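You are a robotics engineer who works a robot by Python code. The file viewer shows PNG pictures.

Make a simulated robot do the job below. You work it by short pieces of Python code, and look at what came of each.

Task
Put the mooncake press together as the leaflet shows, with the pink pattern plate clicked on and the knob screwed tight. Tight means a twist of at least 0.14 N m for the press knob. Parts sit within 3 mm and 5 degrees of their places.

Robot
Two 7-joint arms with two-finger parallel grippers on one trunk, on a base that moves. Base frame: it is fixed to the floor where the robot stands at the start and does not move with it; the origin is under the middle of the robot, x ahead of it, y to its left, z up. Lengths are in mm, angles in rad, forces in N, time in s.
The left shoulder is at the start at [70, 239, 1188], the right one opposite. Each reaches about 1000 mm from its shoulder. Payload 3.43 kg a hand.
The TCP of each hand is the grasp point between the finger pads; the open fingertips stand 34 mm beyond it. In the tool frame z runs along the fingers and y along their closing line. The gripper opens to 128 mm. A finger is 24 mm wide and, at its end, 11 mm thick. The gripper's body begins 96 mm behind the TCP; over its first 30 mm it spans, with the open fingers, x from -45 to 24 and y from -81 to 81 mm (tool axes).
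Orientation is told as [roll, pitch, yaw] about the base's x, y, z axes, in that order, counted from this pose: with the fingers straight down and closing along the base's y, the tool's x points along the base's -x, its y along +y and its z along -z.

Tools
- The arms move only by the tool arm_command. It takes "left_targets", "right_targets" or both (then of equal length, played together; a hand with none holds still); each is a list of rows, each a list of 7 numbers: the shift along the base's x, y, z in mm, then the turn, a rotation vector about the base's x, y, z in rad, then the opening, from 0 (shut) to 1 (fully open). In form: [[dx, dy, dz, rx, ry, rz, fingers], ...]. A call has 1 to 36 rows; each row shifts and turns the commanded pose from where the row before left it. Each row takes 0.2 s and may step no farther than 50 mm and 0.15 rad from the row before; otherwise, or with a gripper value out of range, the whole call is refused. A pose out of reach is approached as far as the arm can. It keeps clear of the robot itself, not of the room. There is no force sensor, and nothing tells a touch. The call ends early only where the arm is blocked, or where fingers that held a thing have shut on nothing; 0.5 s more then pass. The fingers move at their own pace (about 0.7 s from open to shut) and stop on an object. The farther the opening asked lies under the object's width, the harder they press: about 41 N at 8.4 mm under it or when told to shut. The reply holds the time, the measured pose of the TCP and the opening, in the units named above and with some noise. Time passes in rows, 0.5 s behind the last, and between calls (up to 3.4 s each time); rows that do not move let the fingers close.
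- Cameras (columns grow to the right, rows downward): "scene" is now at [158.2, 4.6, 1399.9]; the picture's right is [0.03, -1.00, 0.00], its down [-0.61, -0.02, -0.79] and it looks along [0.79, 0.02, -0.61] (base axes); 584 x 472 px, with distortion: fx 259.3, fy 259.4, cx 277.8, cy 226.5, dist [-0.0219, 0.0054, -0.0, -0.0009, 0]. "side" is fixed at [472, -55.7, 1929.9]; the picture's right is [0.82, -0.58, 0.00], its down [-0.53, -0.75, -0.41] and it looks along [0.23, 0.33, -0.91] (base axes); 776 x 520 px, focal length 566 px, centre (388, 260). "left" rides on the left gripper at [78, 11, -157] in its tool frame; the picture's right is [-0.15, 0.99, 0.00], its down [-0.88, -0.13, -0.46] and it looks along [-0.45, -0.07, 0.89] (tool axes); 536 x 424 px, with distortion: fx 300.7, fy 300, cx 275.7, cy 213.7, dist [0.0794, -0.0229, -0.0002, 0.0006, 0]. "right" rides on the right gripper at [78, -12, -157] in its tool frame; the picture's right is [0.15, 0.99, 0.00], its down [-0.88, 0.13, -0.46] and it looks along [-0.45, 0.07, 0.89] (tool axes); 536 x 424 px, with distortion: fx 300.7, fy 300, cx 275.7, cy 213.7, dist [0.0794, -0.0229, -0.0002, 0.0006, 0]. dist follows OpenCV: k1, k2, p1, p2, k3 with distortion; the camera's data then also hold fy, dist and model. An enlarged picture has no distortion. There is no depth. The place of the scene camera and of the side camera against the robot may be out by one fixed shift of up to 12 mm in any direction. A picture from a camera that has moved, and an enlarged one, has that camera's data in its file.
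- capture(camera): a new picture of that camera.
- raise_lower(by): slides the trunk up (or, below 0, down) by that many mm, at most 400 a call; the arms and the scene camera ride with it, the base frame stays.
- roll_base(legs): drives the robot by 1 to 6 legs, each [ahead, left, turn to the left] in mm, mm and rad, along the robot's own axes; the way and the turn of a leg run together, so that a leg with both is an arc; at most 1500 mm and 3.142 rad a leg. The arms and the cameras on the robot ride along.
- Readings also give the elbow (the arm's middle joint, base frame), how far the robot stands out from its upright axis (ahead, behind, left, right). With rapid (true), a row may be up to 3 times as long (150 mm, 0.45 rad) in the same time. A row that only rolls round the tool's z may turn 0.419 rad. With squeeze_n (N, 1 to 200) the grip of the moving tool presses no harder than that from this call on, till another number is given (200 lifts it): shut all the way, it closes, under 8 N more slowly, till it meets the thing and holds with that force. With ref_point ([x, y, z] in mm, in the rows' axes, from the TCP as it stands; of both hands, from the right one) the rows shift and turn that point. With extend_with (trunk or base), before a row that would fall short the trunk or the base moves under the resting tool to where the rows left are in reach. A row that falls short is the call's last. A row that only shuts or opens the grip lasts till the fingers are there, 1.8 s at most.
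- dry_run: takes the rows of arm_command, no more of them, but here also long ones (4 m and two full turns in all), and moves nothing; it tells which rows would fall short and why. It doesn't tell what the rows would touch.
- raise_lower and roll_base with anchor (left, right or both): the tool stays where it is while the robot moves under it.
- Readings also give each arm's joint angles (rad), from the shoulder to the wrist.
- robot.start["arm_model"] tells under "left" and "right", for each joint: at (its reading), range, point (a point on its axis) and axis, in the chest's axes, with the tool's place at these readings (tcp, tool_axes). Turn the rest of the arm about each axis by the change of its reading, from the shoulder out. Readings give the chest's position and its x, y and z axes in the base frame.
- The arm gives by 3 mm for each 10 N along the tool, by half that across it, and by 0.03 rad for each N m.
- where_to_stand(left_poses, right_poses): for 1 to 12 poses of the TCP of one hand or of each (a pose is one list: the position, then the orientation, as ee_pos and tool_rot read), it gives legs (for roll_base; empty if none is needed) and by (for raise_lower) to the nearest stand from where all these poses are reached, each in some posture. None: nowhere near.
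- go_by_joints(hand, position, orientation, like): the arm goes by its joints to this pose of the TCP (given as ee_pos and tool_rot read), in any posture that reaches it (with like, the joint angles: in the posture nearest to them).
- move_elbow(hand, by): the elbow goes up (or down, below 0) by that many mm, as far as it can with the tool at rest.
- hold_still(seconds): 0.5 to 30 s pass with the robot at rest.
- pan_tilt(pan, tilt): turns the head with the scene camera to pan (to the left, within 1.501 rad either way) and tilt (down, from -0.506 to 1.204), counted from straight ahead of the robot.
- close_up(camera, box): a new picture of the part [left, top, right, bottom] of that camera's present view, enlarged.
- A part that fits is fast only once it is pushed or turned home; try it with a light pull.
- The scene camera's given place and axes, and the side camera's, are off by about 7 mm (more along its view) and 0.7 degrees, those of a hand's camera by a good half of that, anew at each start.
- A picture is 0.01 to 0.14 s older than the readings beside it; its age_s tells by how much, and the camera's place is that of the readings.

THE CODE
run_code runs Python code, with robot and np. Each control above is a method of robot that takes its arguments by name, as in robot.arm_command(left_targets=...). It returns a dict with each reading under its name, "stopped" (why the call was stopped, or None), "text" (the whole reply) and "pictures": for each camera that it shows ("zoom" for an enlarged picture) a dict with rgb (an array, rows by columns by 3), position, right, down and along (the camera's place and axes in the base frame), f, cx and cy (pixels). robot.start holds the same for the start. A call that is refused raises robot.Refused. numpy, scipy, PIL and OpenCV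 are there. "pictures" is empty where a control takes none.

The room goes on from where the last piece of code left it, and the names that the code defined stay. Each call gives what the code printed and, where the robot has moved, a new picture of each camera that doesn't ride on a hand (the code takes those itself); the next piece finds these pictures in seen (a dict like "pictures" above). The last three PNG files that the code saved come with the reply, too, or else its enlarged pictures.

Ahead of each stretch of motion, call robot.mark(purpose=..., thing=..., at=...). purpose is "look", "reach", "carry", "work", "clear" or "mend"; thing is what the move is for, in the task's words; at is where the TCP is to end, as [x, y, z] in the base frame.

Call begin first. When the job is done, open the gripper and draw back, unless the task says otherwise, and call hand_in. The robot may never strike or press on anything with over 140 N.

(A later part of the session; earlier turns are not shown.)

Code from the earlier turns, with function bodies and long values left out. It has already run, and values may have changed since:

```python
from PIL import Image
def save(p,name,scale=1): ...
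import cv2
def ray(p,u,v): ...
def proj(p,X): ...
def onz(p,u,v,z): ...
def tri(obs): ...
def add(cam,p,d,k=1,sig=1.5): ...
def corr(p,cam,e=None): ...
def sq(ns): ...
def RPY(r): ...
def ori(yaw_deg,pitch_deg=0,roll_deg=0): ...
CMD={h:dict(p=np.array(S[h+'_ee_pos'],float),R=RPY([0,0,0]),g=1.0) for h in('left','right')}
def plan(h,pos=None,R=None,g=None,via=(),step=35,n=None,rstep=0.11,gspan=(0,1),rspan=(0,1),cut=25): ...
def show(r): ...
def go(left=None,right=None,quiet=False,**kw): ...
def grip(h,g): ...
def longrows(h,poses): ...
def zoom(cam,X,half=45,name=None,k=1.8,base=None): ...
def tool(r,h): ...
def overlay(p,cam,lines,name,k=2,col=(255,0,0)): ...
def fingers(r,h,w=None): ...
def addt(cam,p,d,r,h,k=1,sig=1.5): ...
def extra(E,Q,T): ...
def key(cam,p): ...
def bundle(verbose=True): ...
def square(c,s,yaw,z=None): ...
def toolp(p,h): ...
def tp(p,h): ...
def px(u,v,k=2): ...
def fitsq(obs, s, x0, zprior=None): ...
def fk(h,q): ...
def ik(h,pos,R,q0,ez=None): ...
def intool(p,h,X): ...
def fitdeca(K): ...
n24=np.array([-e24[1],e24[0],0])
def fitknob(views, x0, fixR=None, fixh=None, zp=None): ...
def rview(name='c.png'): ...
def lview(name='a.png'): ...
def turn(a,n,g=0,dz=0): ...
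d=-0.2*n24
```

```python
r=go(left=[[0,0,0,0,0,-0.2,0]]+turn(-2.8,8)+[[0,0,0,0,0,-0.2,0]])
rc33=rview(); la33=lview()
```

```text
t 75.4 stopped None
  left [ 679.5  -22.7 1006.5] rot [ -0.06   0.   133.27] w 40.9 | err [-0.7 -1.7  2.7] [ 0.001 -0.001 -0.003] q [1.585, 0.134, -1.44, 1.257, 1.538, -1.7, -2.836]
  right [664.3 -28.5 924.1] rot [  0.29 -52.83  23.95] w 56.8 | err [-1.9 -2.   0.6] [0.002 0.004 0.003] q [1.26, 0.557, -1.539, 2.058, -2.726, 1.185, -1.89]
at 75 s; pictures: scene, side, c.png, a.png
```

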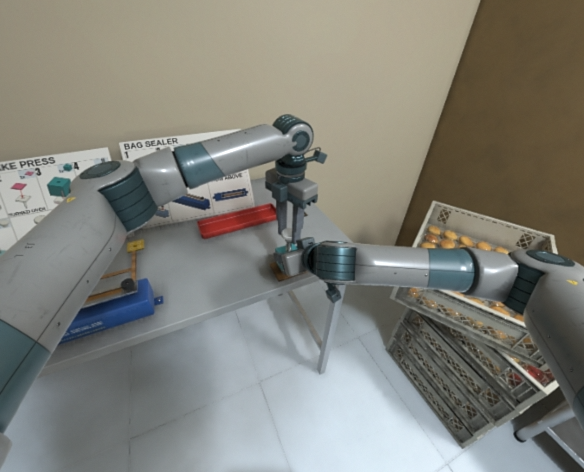

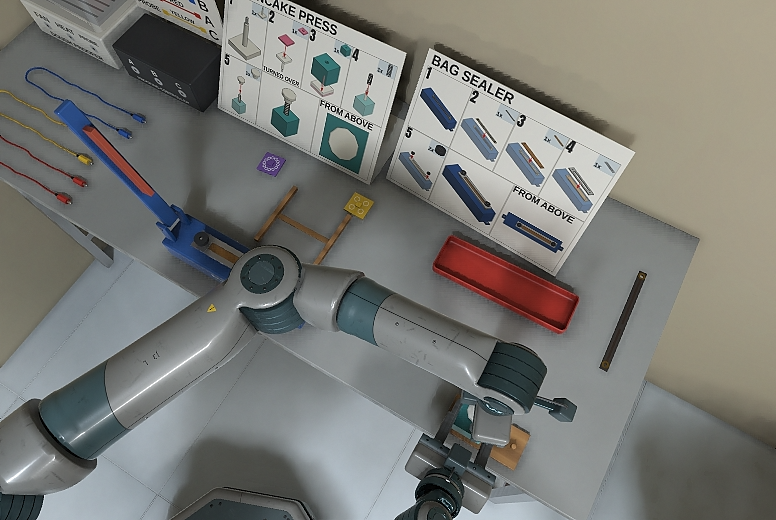

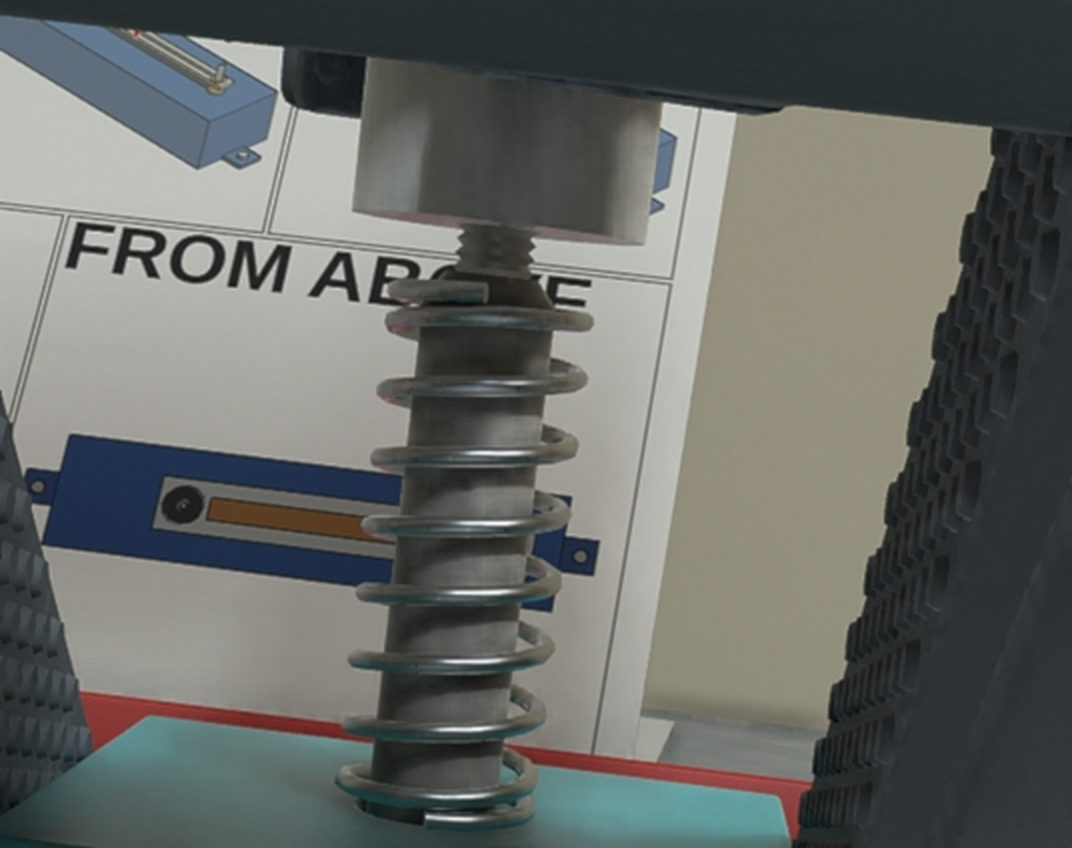

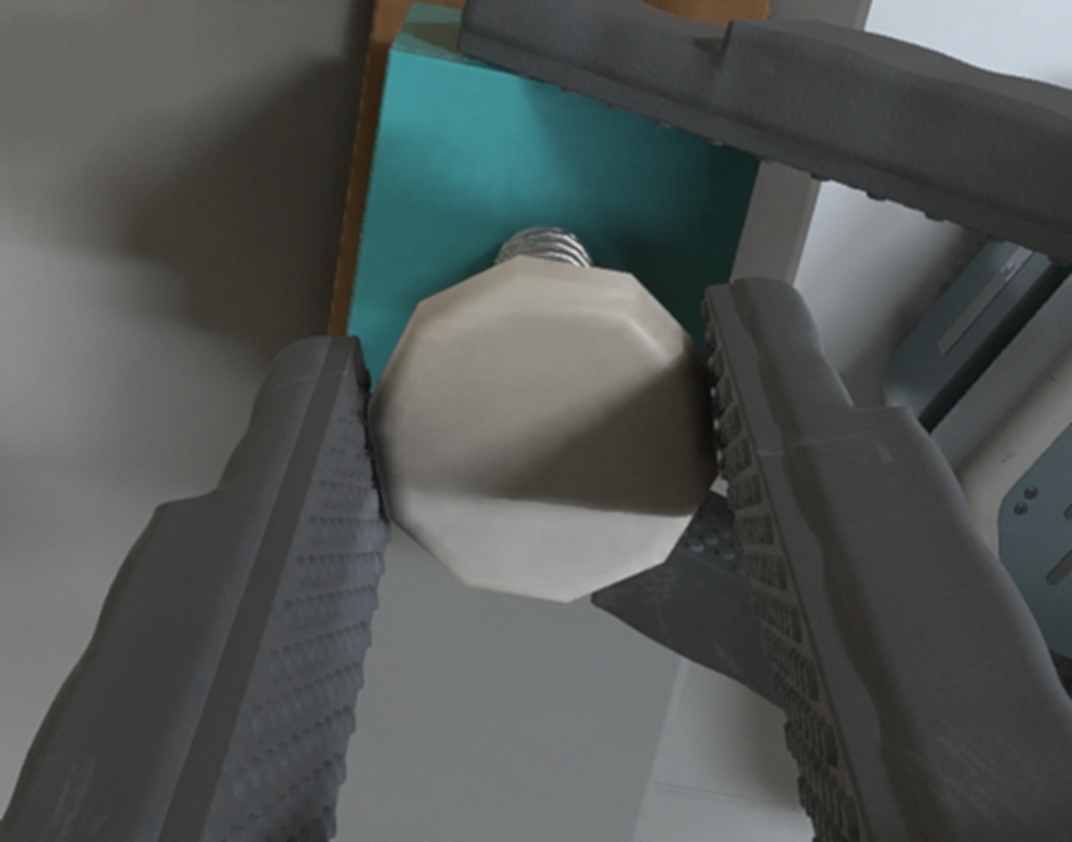

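```python
ST=np.radians(324)
def rewind(a=ST,g=0.39):
    n=int(np.ceil(a/0.41))
    rows=grip('left',g)+turn(a,n,g)+[[0]*6+[g]]
    t=robot.dry_run(left_targets=rows)['text']
    assert 'every row' in t,t
    go(left=rows,quiet=True)
    return go(left=grip('left',0),squeeze_n=10)
r=rewind()
rc34=rview('b.png'); la34=lview()
```

```text
t 80.4 stopped None
  left [ 678.1  -21.5 1006.4] rot [ 0.29 -0.17 97.29] w 41.1 | err [-2.1 -0.5  2.6] [ 0.002  0.005 -0.002] q [1.517, 0.12, -1.312, 1.251, 1.435, -1.792, 2.808]
  right [664.5 -28.5 924.2] rot [  0.29 -52.83  23.95] w 56.6 | err [-1.7 -2.   0.7] [0.002 0.004 0.003] q [1.267, 0.559, -1.541, 2.059, -2.723, 1.185, -1.887]
at 80 s; pictures: scene, side, b.png, a.png
```

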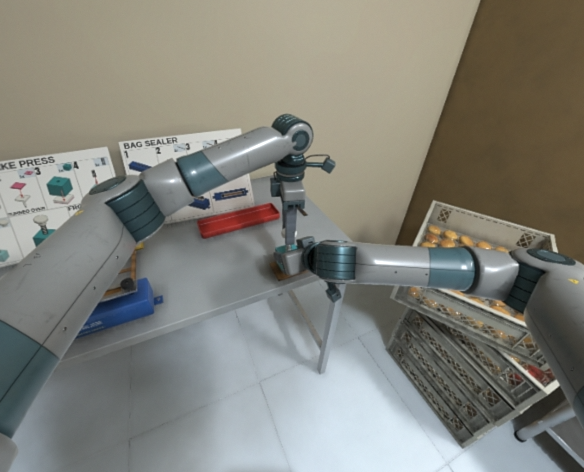

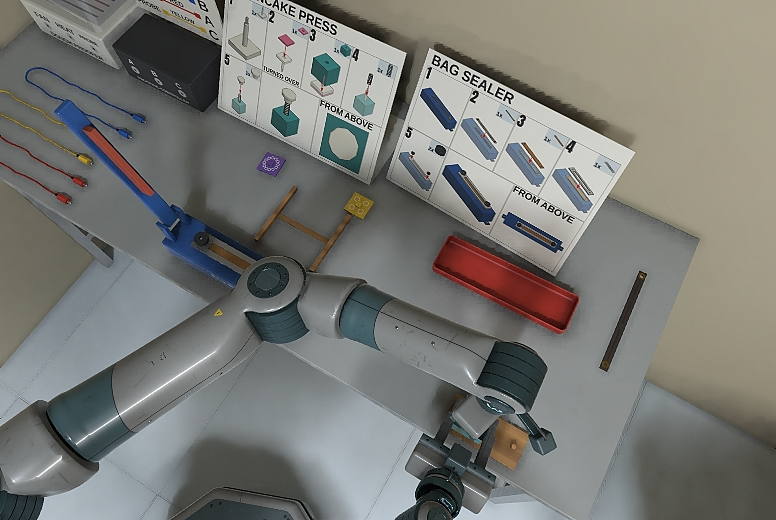

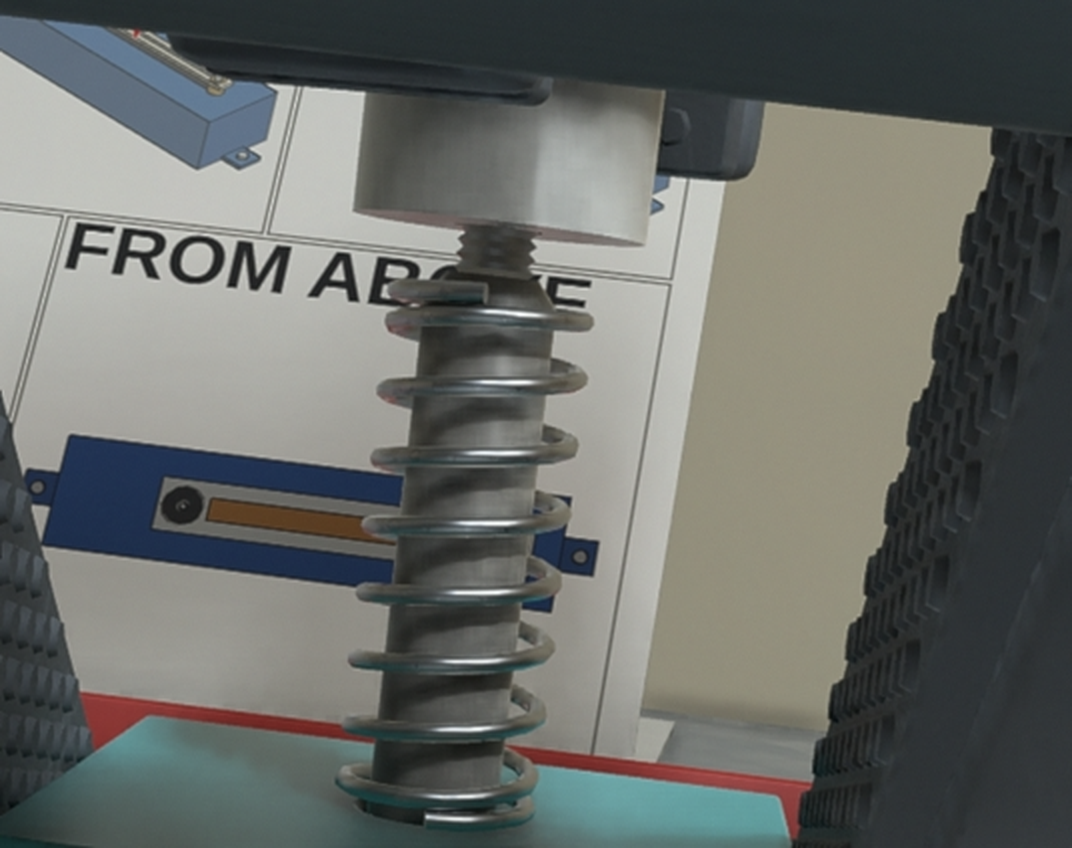

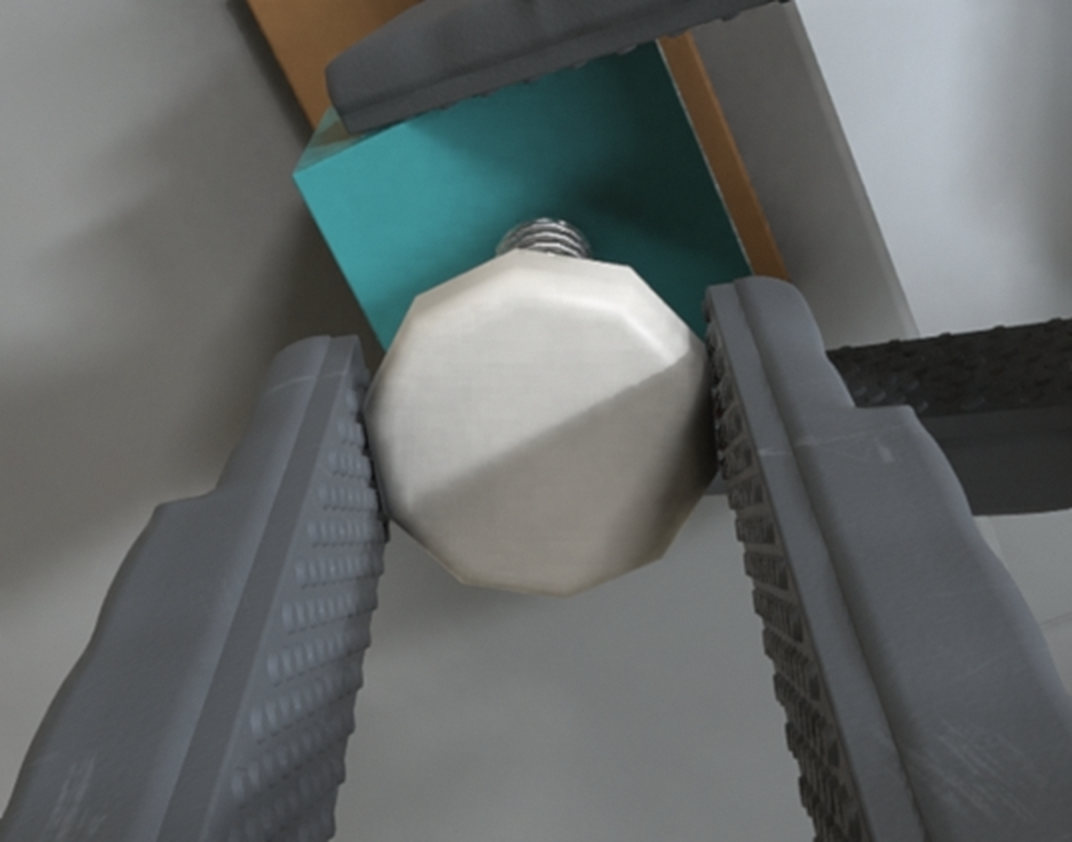

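```python
def stroke(a=ST):
    n=int(np.ceil((a-0.3)/0.39))
    return go(left=[[0,0,-1.25*a/(2*np.pi),0,0,-0.14,0]]+turn(-(a-0.3),n)+[[0,0,0,0,0,-0.16,0]])
r=stroke()
rc35=rview('b.png'); la35=lview()
```

```text
t 84.2 stopped None
  left [ 678.6  -22.2 1004.2] rot [ -0.06  -0.4  133.27] w 41.1 | err [-1.6 -1.2  1.5] [ 0.006  0.004 -0.003] q [1.578, 0.131, -1.431, 1.251, 1.529, -1.71, -2.838]
  right [664.6 -28.6 924.2] rot [  0.34 -52.83  23.89] w 56.6 | err [-1.6 -2.1  0.7] [0.002 0.004 0.003] q [1.257, 0.557, -1.532, 2.058, -2.726, 1.187, -1.894]
at 84 s; pictures: scene, side, b.png, a.png
```

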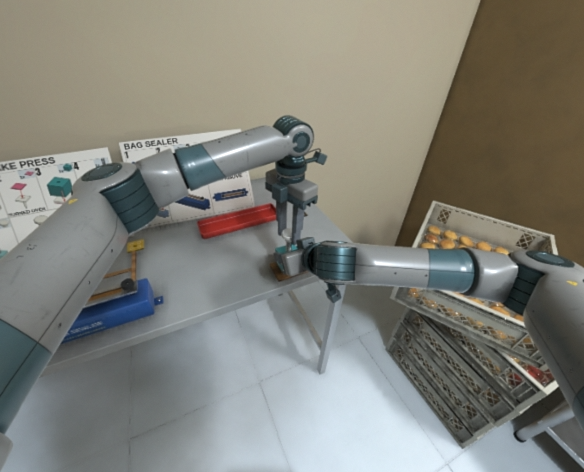

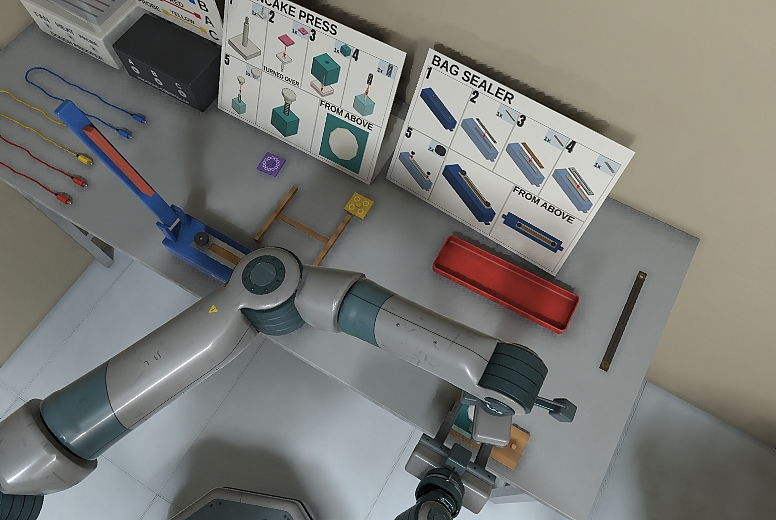

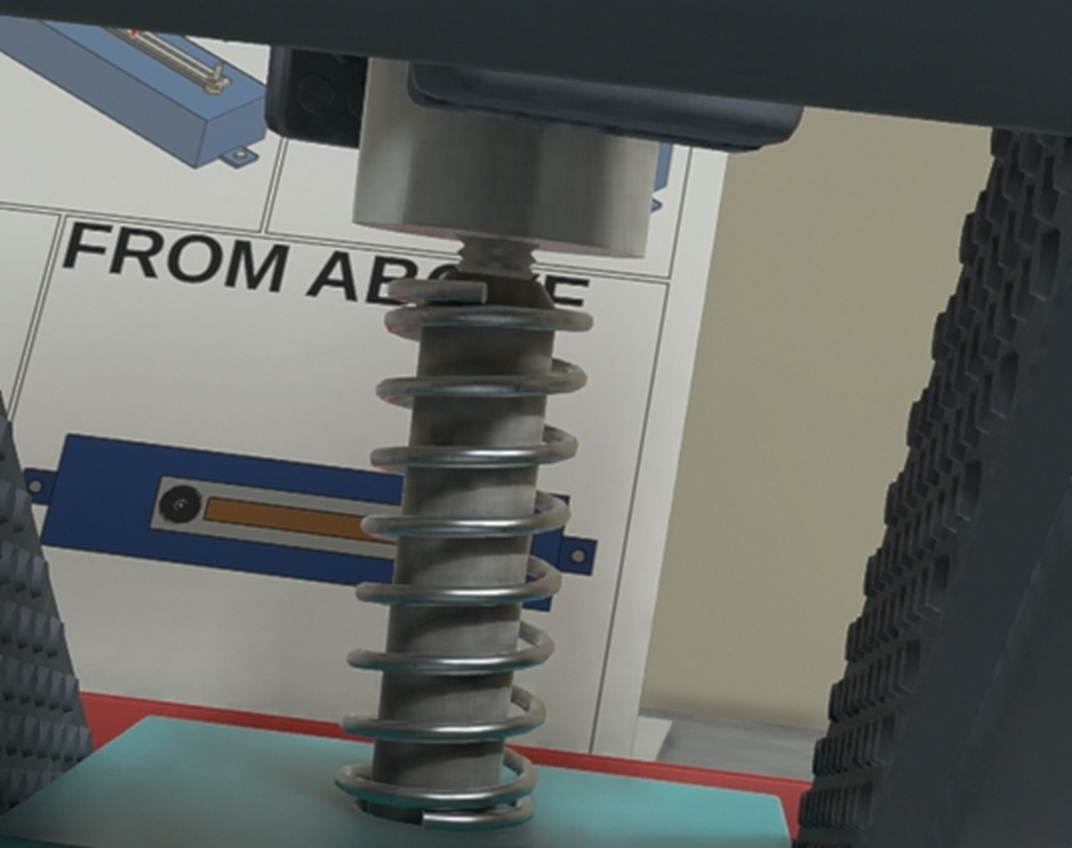

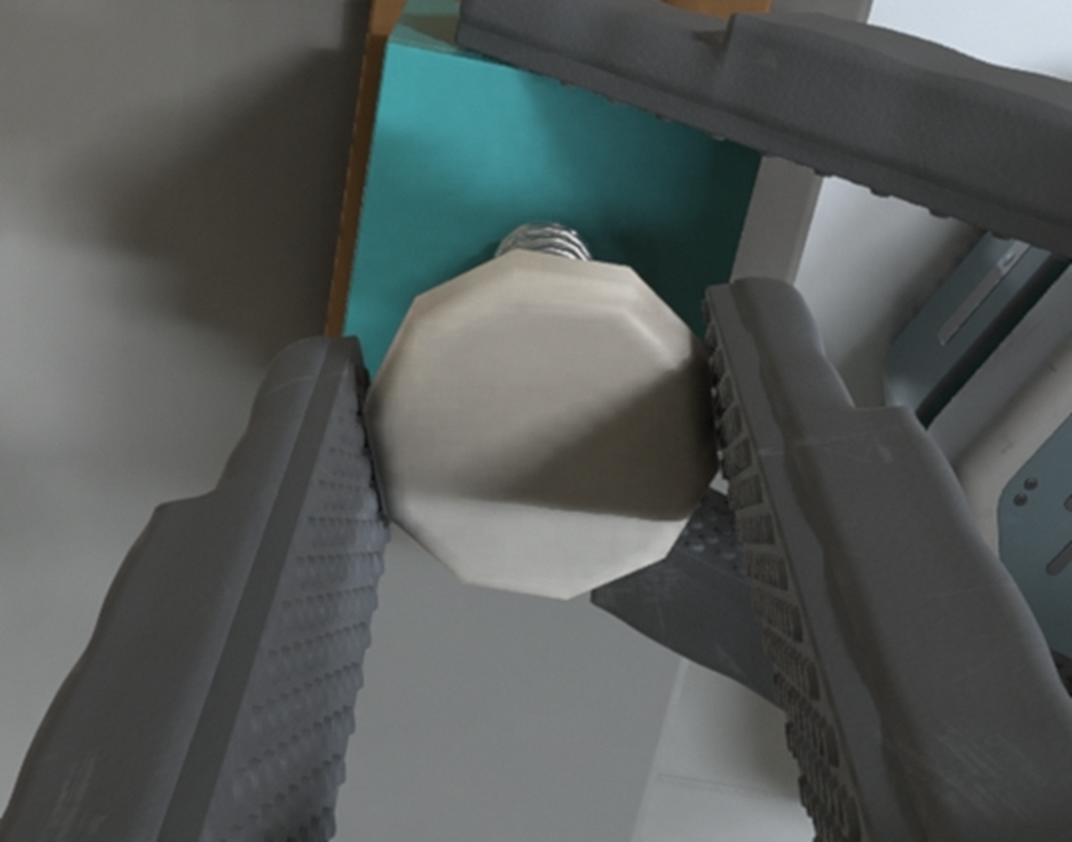

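```python
def stroke(a=ST):
    n=int(np.ceil((a-0.3)/0.39))
    return go(left=[[0,0,-1.0*a/(2*np.pi),0,0,-0.14,0]]+turn(-(a-0.3),n)+[[0,0,0,0,0,-0.16,0]])
r=rewind(); r=stroke()
rc36=rview('b.png'); la36=lview()
```

```text
t 89.1 stopped None
  left [ 678.7  -21.8 1003.7] rot [ 0.    0.   97.29] w 41.1 | err [-1.5 -0.8  1. ] [ 0.     0.    -0.002] q [1.511, 0.122, -1.314, 1.258, 1.431, -1.787, 2.812]
  right [664.5 -28.6 924.2] rot [  0.29 -52.83  23.95] w 56.6 | err [-1.7 -2.1  0.7] [0.002 0.004 0.003] q [1.26, 0.559, -1.539, 2.059, -2.728, 1.185, -1.89]
t 92.9 stopped None
  left [ 678.6  -21.3 1004.7] rot [  0.17   0.   133.16] w 41.1 | err [-1.6 -0.3  2.9] [-0.002  0.002 -0.004] q [1.585, 0.138, -1.445, 1.26, 1.541, -1.693, -2.838]
  right [664.8 -28.7 924.2] rot [  0.34 -52.83  23.89] w 56.6 | err [-1.4 -2.2  0.7] [0.002 0.004 0.003] q [1.267, 0.559, -1.543, 2.059, -2.724, 1.185, -1.885]
at 93 s; pictures: scene, side, b.png, a.png
```

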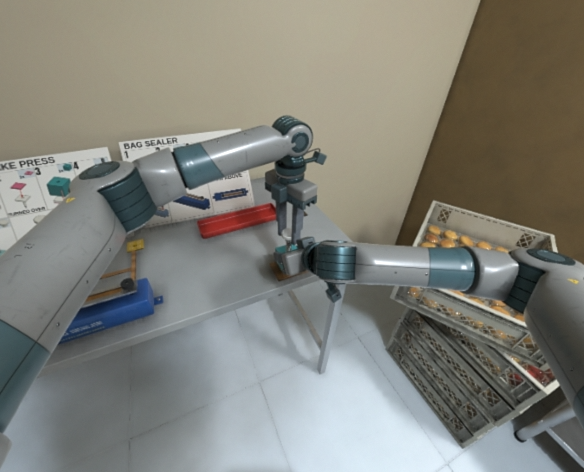

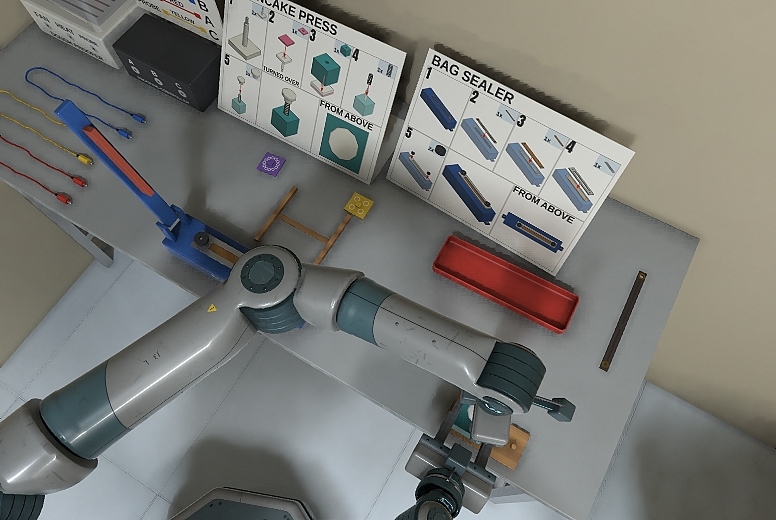

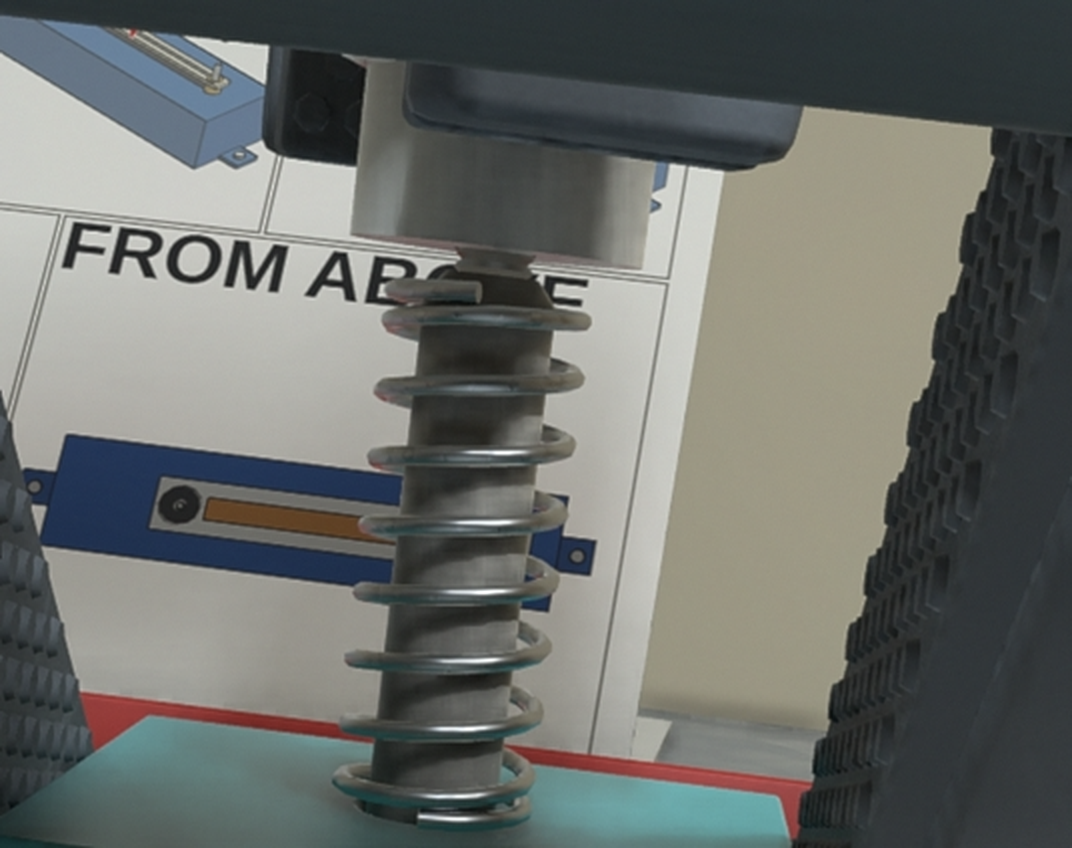

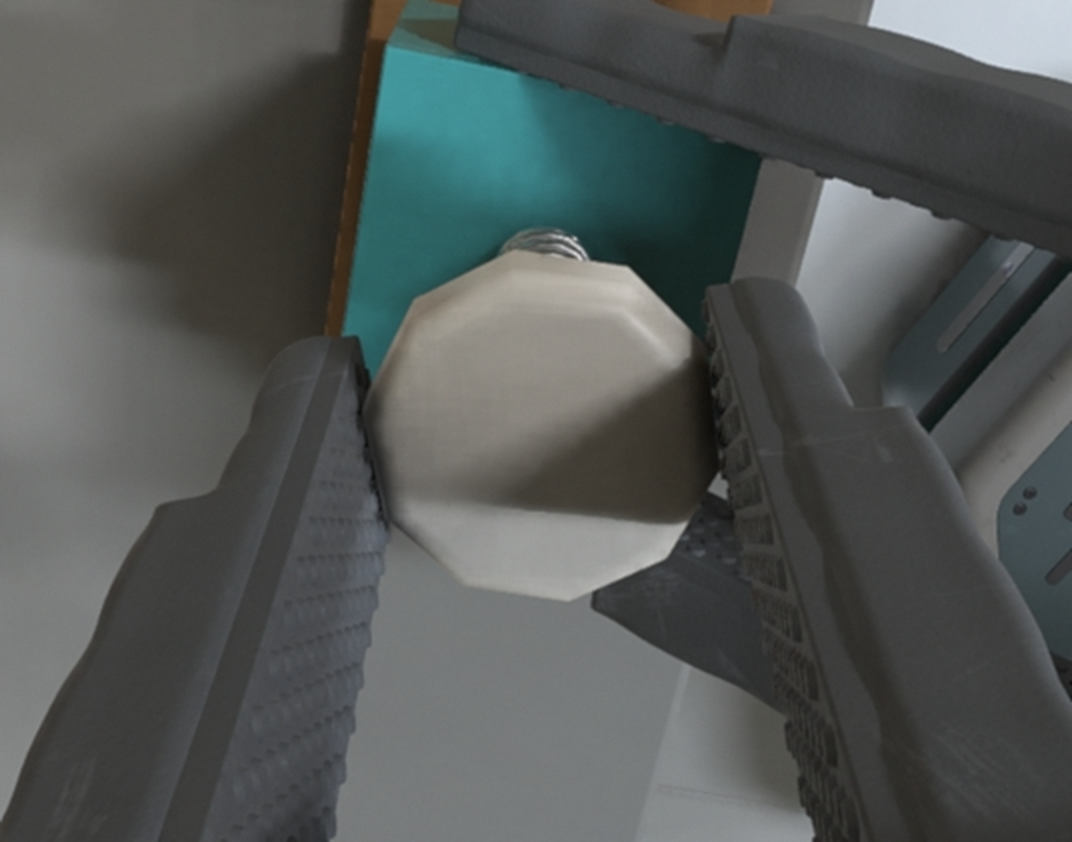

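```python
r=rewind(); r=stroke()
rc37=rview('b.png'); la37=lview()
def rfine(name='c.png'):
    z=robot.close_up(camera='right',box=[225,240,315,311])['pictures']['zoom']
    Image.fromarray(z['rgb'][::-1,::-1][100:320,130:410]).resize((1120,880),Image.LANCZOS).save(name); return z
rf37=rfine()
```

```text
t 97.9 stopped None
  left [ 679.6  -23.5 1003.5] rot [ 0.23 -0.11 97.12] w 40.9 | err [-0.6 -2.5  1.7] [ 0.002  0.004 -0.005] q [1.515, 0.119, -1.33, 1.248, 1.44, -1.777, 2.806]
  right [664.6 -28.6 924.3] rot [  0.34 -52.83  23.89] w 56.6 | err [-1.6 -2.1  0.8] [0.002 0.004 0.003] q [1.262, 0.557, -1.546, 2.056, -2.73, 1.182, -1.883]
t 101.6 stopped None
  left [ 679.9  -23.1 1002.4] rot [  0.06   0.   133.1 ] w 40.9 | err [-0.3 -2.1  1.5] [-0.001  0.001 -0.005] q [1.566, 0.134, -1.426, 1.257, 1.518, -1.705, -2.843]
  right [664.7 -28.6 924.2] rot [  0.34 -52.83  23.89] w 56.6 | err [-1.5 -2.1  0.7] [0.002 0.004 0.003] q [1.265, 0.557, -1.55, 2.056, -2.731, 1.178, -1.88]
at 102 s; pictures: scene, side, b.png, a.png, c.png
```

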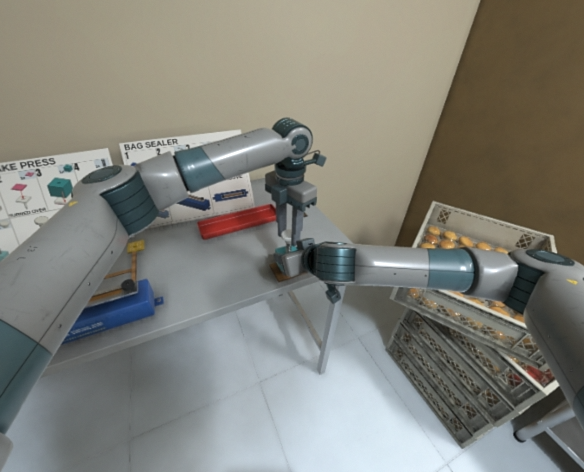

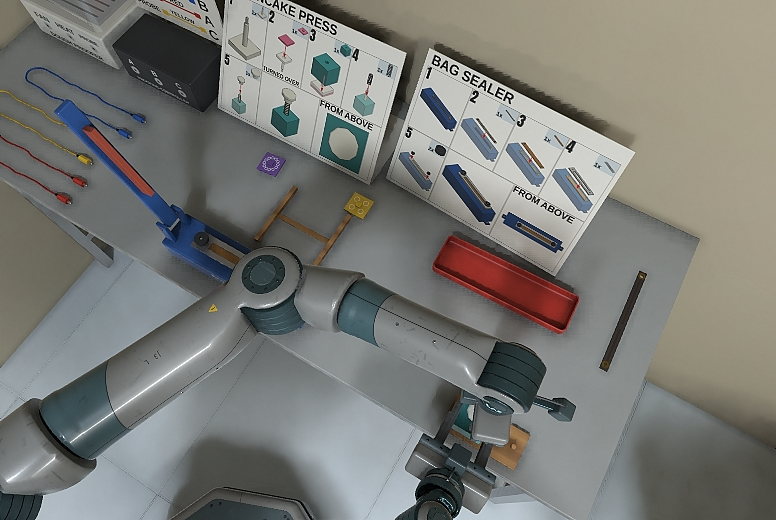

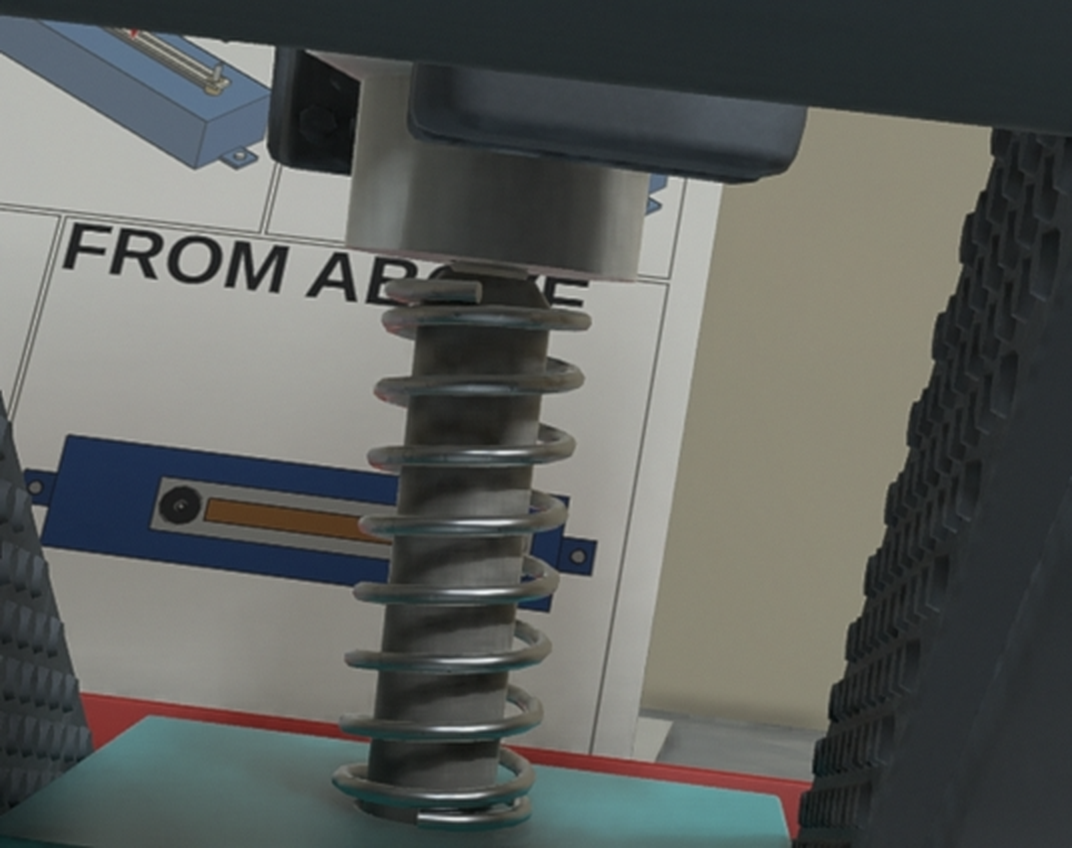

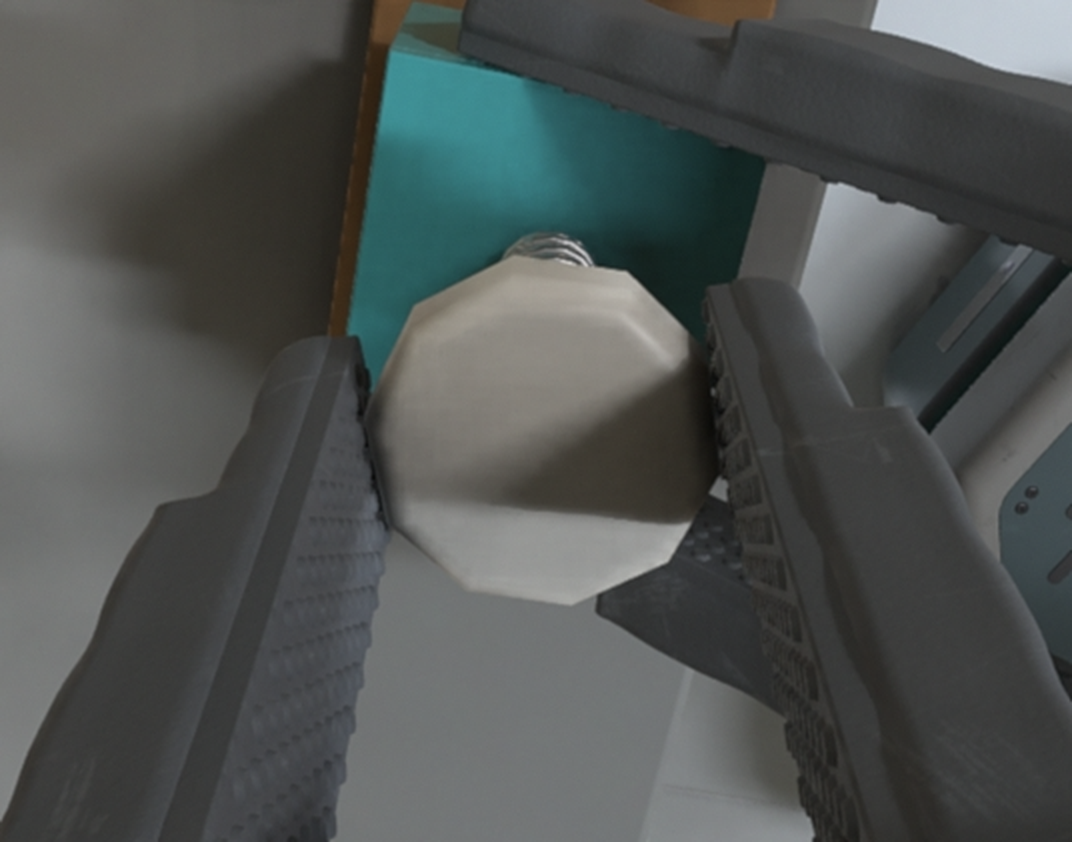

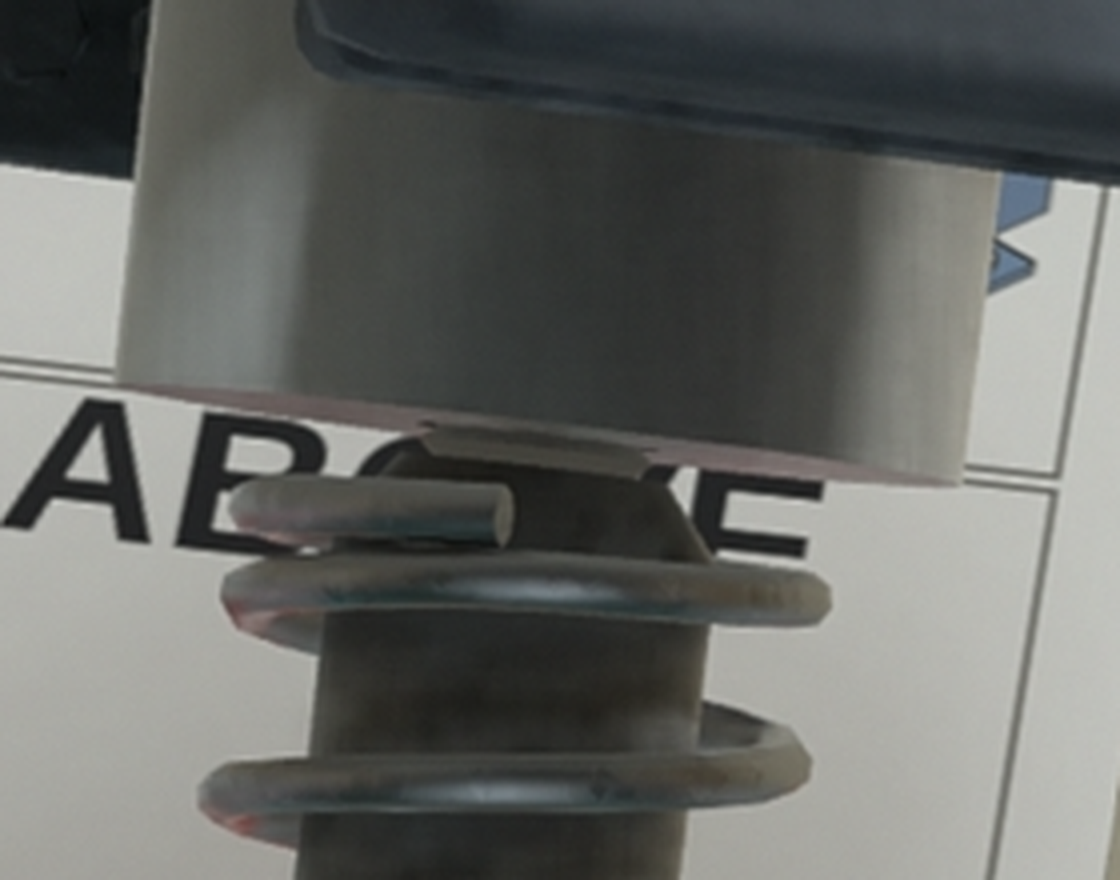

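```python
r=rewind(); r=stroke(4.4)
rc38=rview('b.png'); la38=lview(); rf38=rfine()
```

```text
t 106.5 stopped None
  left [ 678.5  -22.8 1002.4] rot [ 0.   -0.23 97.12] w 40.6 | err [-1.7 -1.8  1.5] [ 0.004  0.001 -0.005] q [1.513, 0.122, -1.326, 1.258, 1.435, -1.778, 2.808]
  right [664.5 -28.5 924.2] rot [  0.34 -52.83  23.95] w 56.6 | err [-1.7 -2.   0.7] [0.002 0.004 0.004] q [1.267, 0.559, -1.55, 2.058, -2.73, 1.18, -1.88]
t 109.7 stopped None
  left [ 679.2  -22.7 1001.9] rot [   0.17   -0.17 -155.04] w 40.6 | err [-1.  -1.7  1.7] [-0.004  0.001 -0.006] q [1.56, 0.134, -1.417, 1.26, 1.511, -1.709, -1.587]
  right [664.5 -28.5 924.2] rot [  0.29 -52.83  23.95] w 56.6 | err [-1.7 -2.   0.7] [0.002 0.004 0.003] q [1.265, 0.557, -1.552, 2.056, -2.731, 1.18, -1.88]
at 110 s; pictures: scene, side, b.png, a.png, c.png
```

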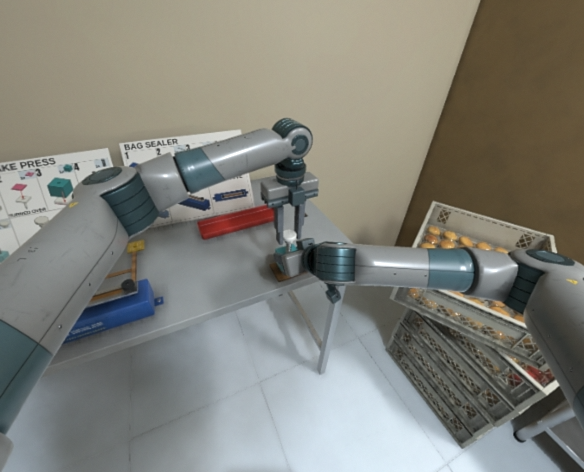

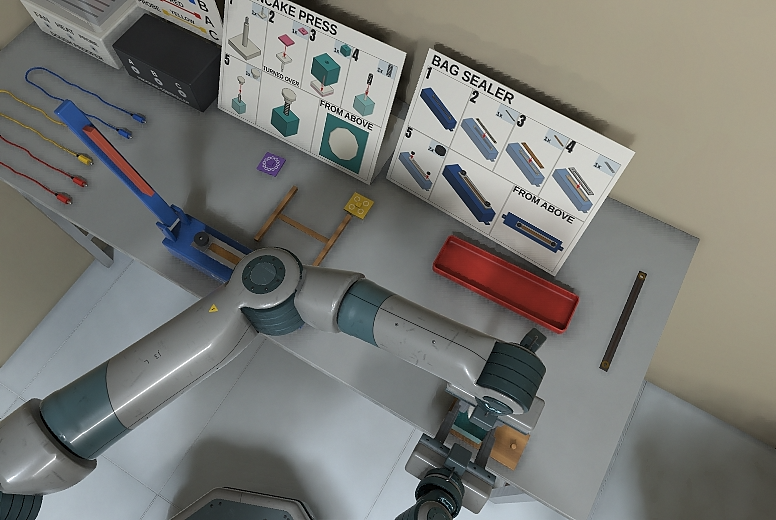

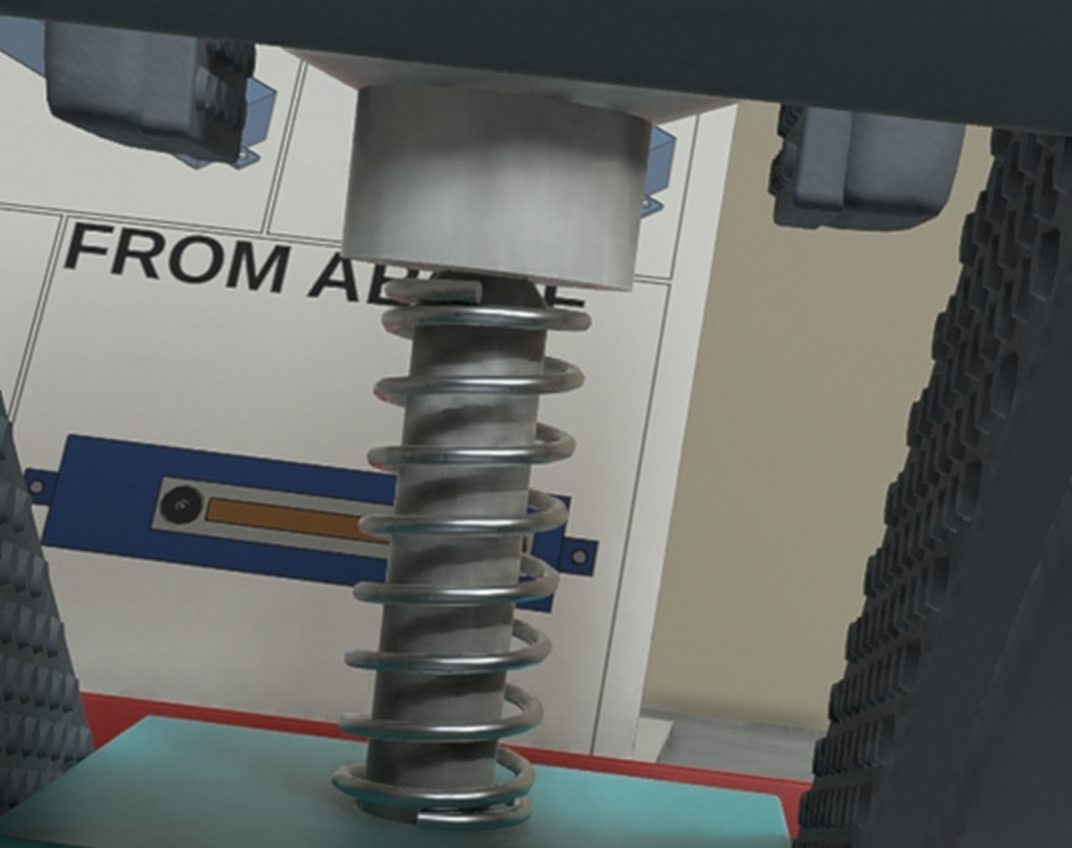

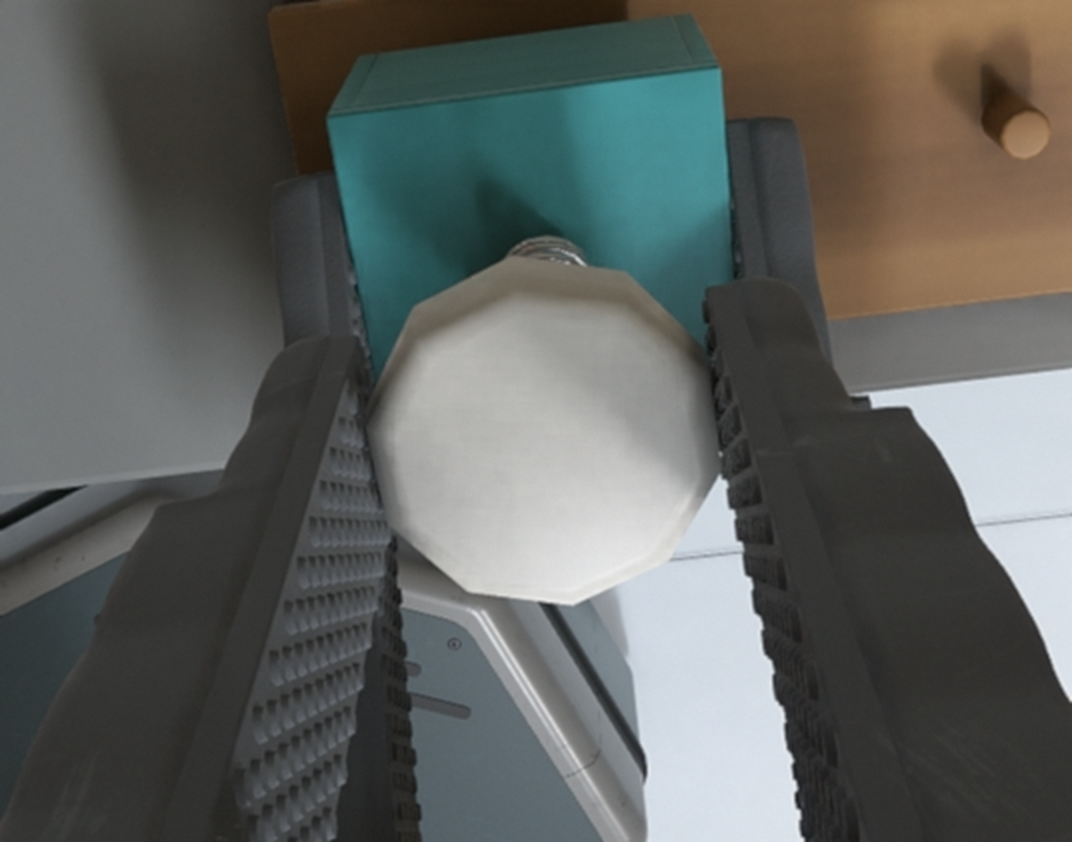

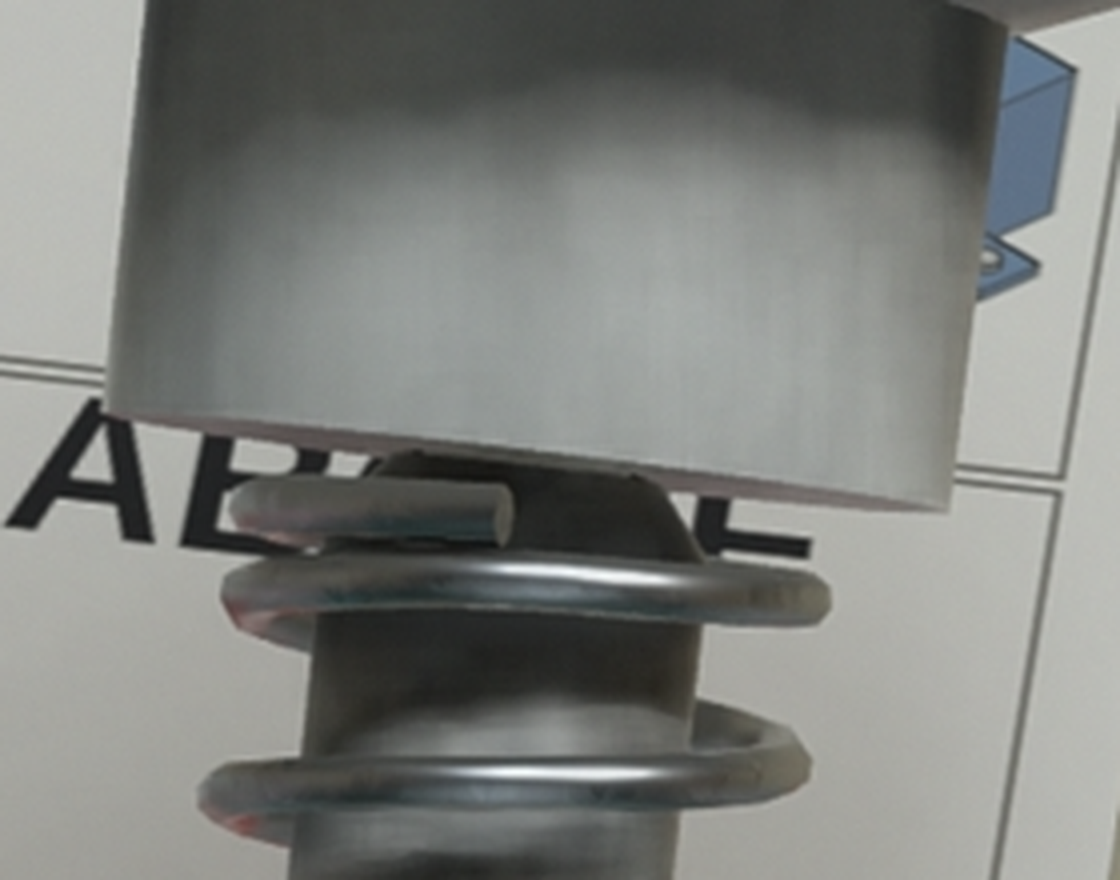

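```python
def bgshift(a,b):
    # far background (leaflet) in the right camera -> turn of the right hand
    A=cv2.cvtColor(a['rgb'][::-1,::-1],cv2.COLOR_RGB2GRAY).astype(np.float32)[195:300,35:165]
    B=cv2.cvtColor(b['rgb'][::-1,::-1],cv2.COLOR_RGB2GRAY).astype(np.float32)[195:300,35:165]
    s,_=cv2.phaseCorrelate(A,B,cv2.createHanningWindow(A.shape[::-1],cv2.CV_32F)); return np.array(s)/a['f']
def yawerr(r,h='left'): return (RPY(r[h+'_tool_rot'])*CMD[h]['R'].inv()).as_rotvec()[2]
robot.mark(purpose='work',thing='tighten the press knob',at=[680,-22,1001])
def tstep(a,n):
    r=go(left=turn(-a,n),quiet=True); z=rview('b.png')
    print('j7',r['left_joint angles'][6],'yawerr %.4f'%yawerr(r),'right %.4f'%yawerr(r,'right'),'w',r['left_width'],r['right_width'],'bg',(bgshift(rc38,z)*1000).round(2))
    return r
for a,n in((0.5,3),(0.25,2),(0.25,2),(0.25,2)):
    r=tstep(a,n)
    if yawerr(r)>0.001 or r['left_width']>41.4 or r['stopped']: break
la39=lview(); rf39=rfine()
```

```text
j7 -2.084 yawerr -0.0014 right -0.0047 w 40.6 56.6 bg [-2.8  -0.61]
j7 -2.327 yawerr 0.0016 right -0.0055 w 40.6 56.6 bg [-3.72 -0.08]
at 112 s; pictures: scene, side, b.png, a.png, c.png
```

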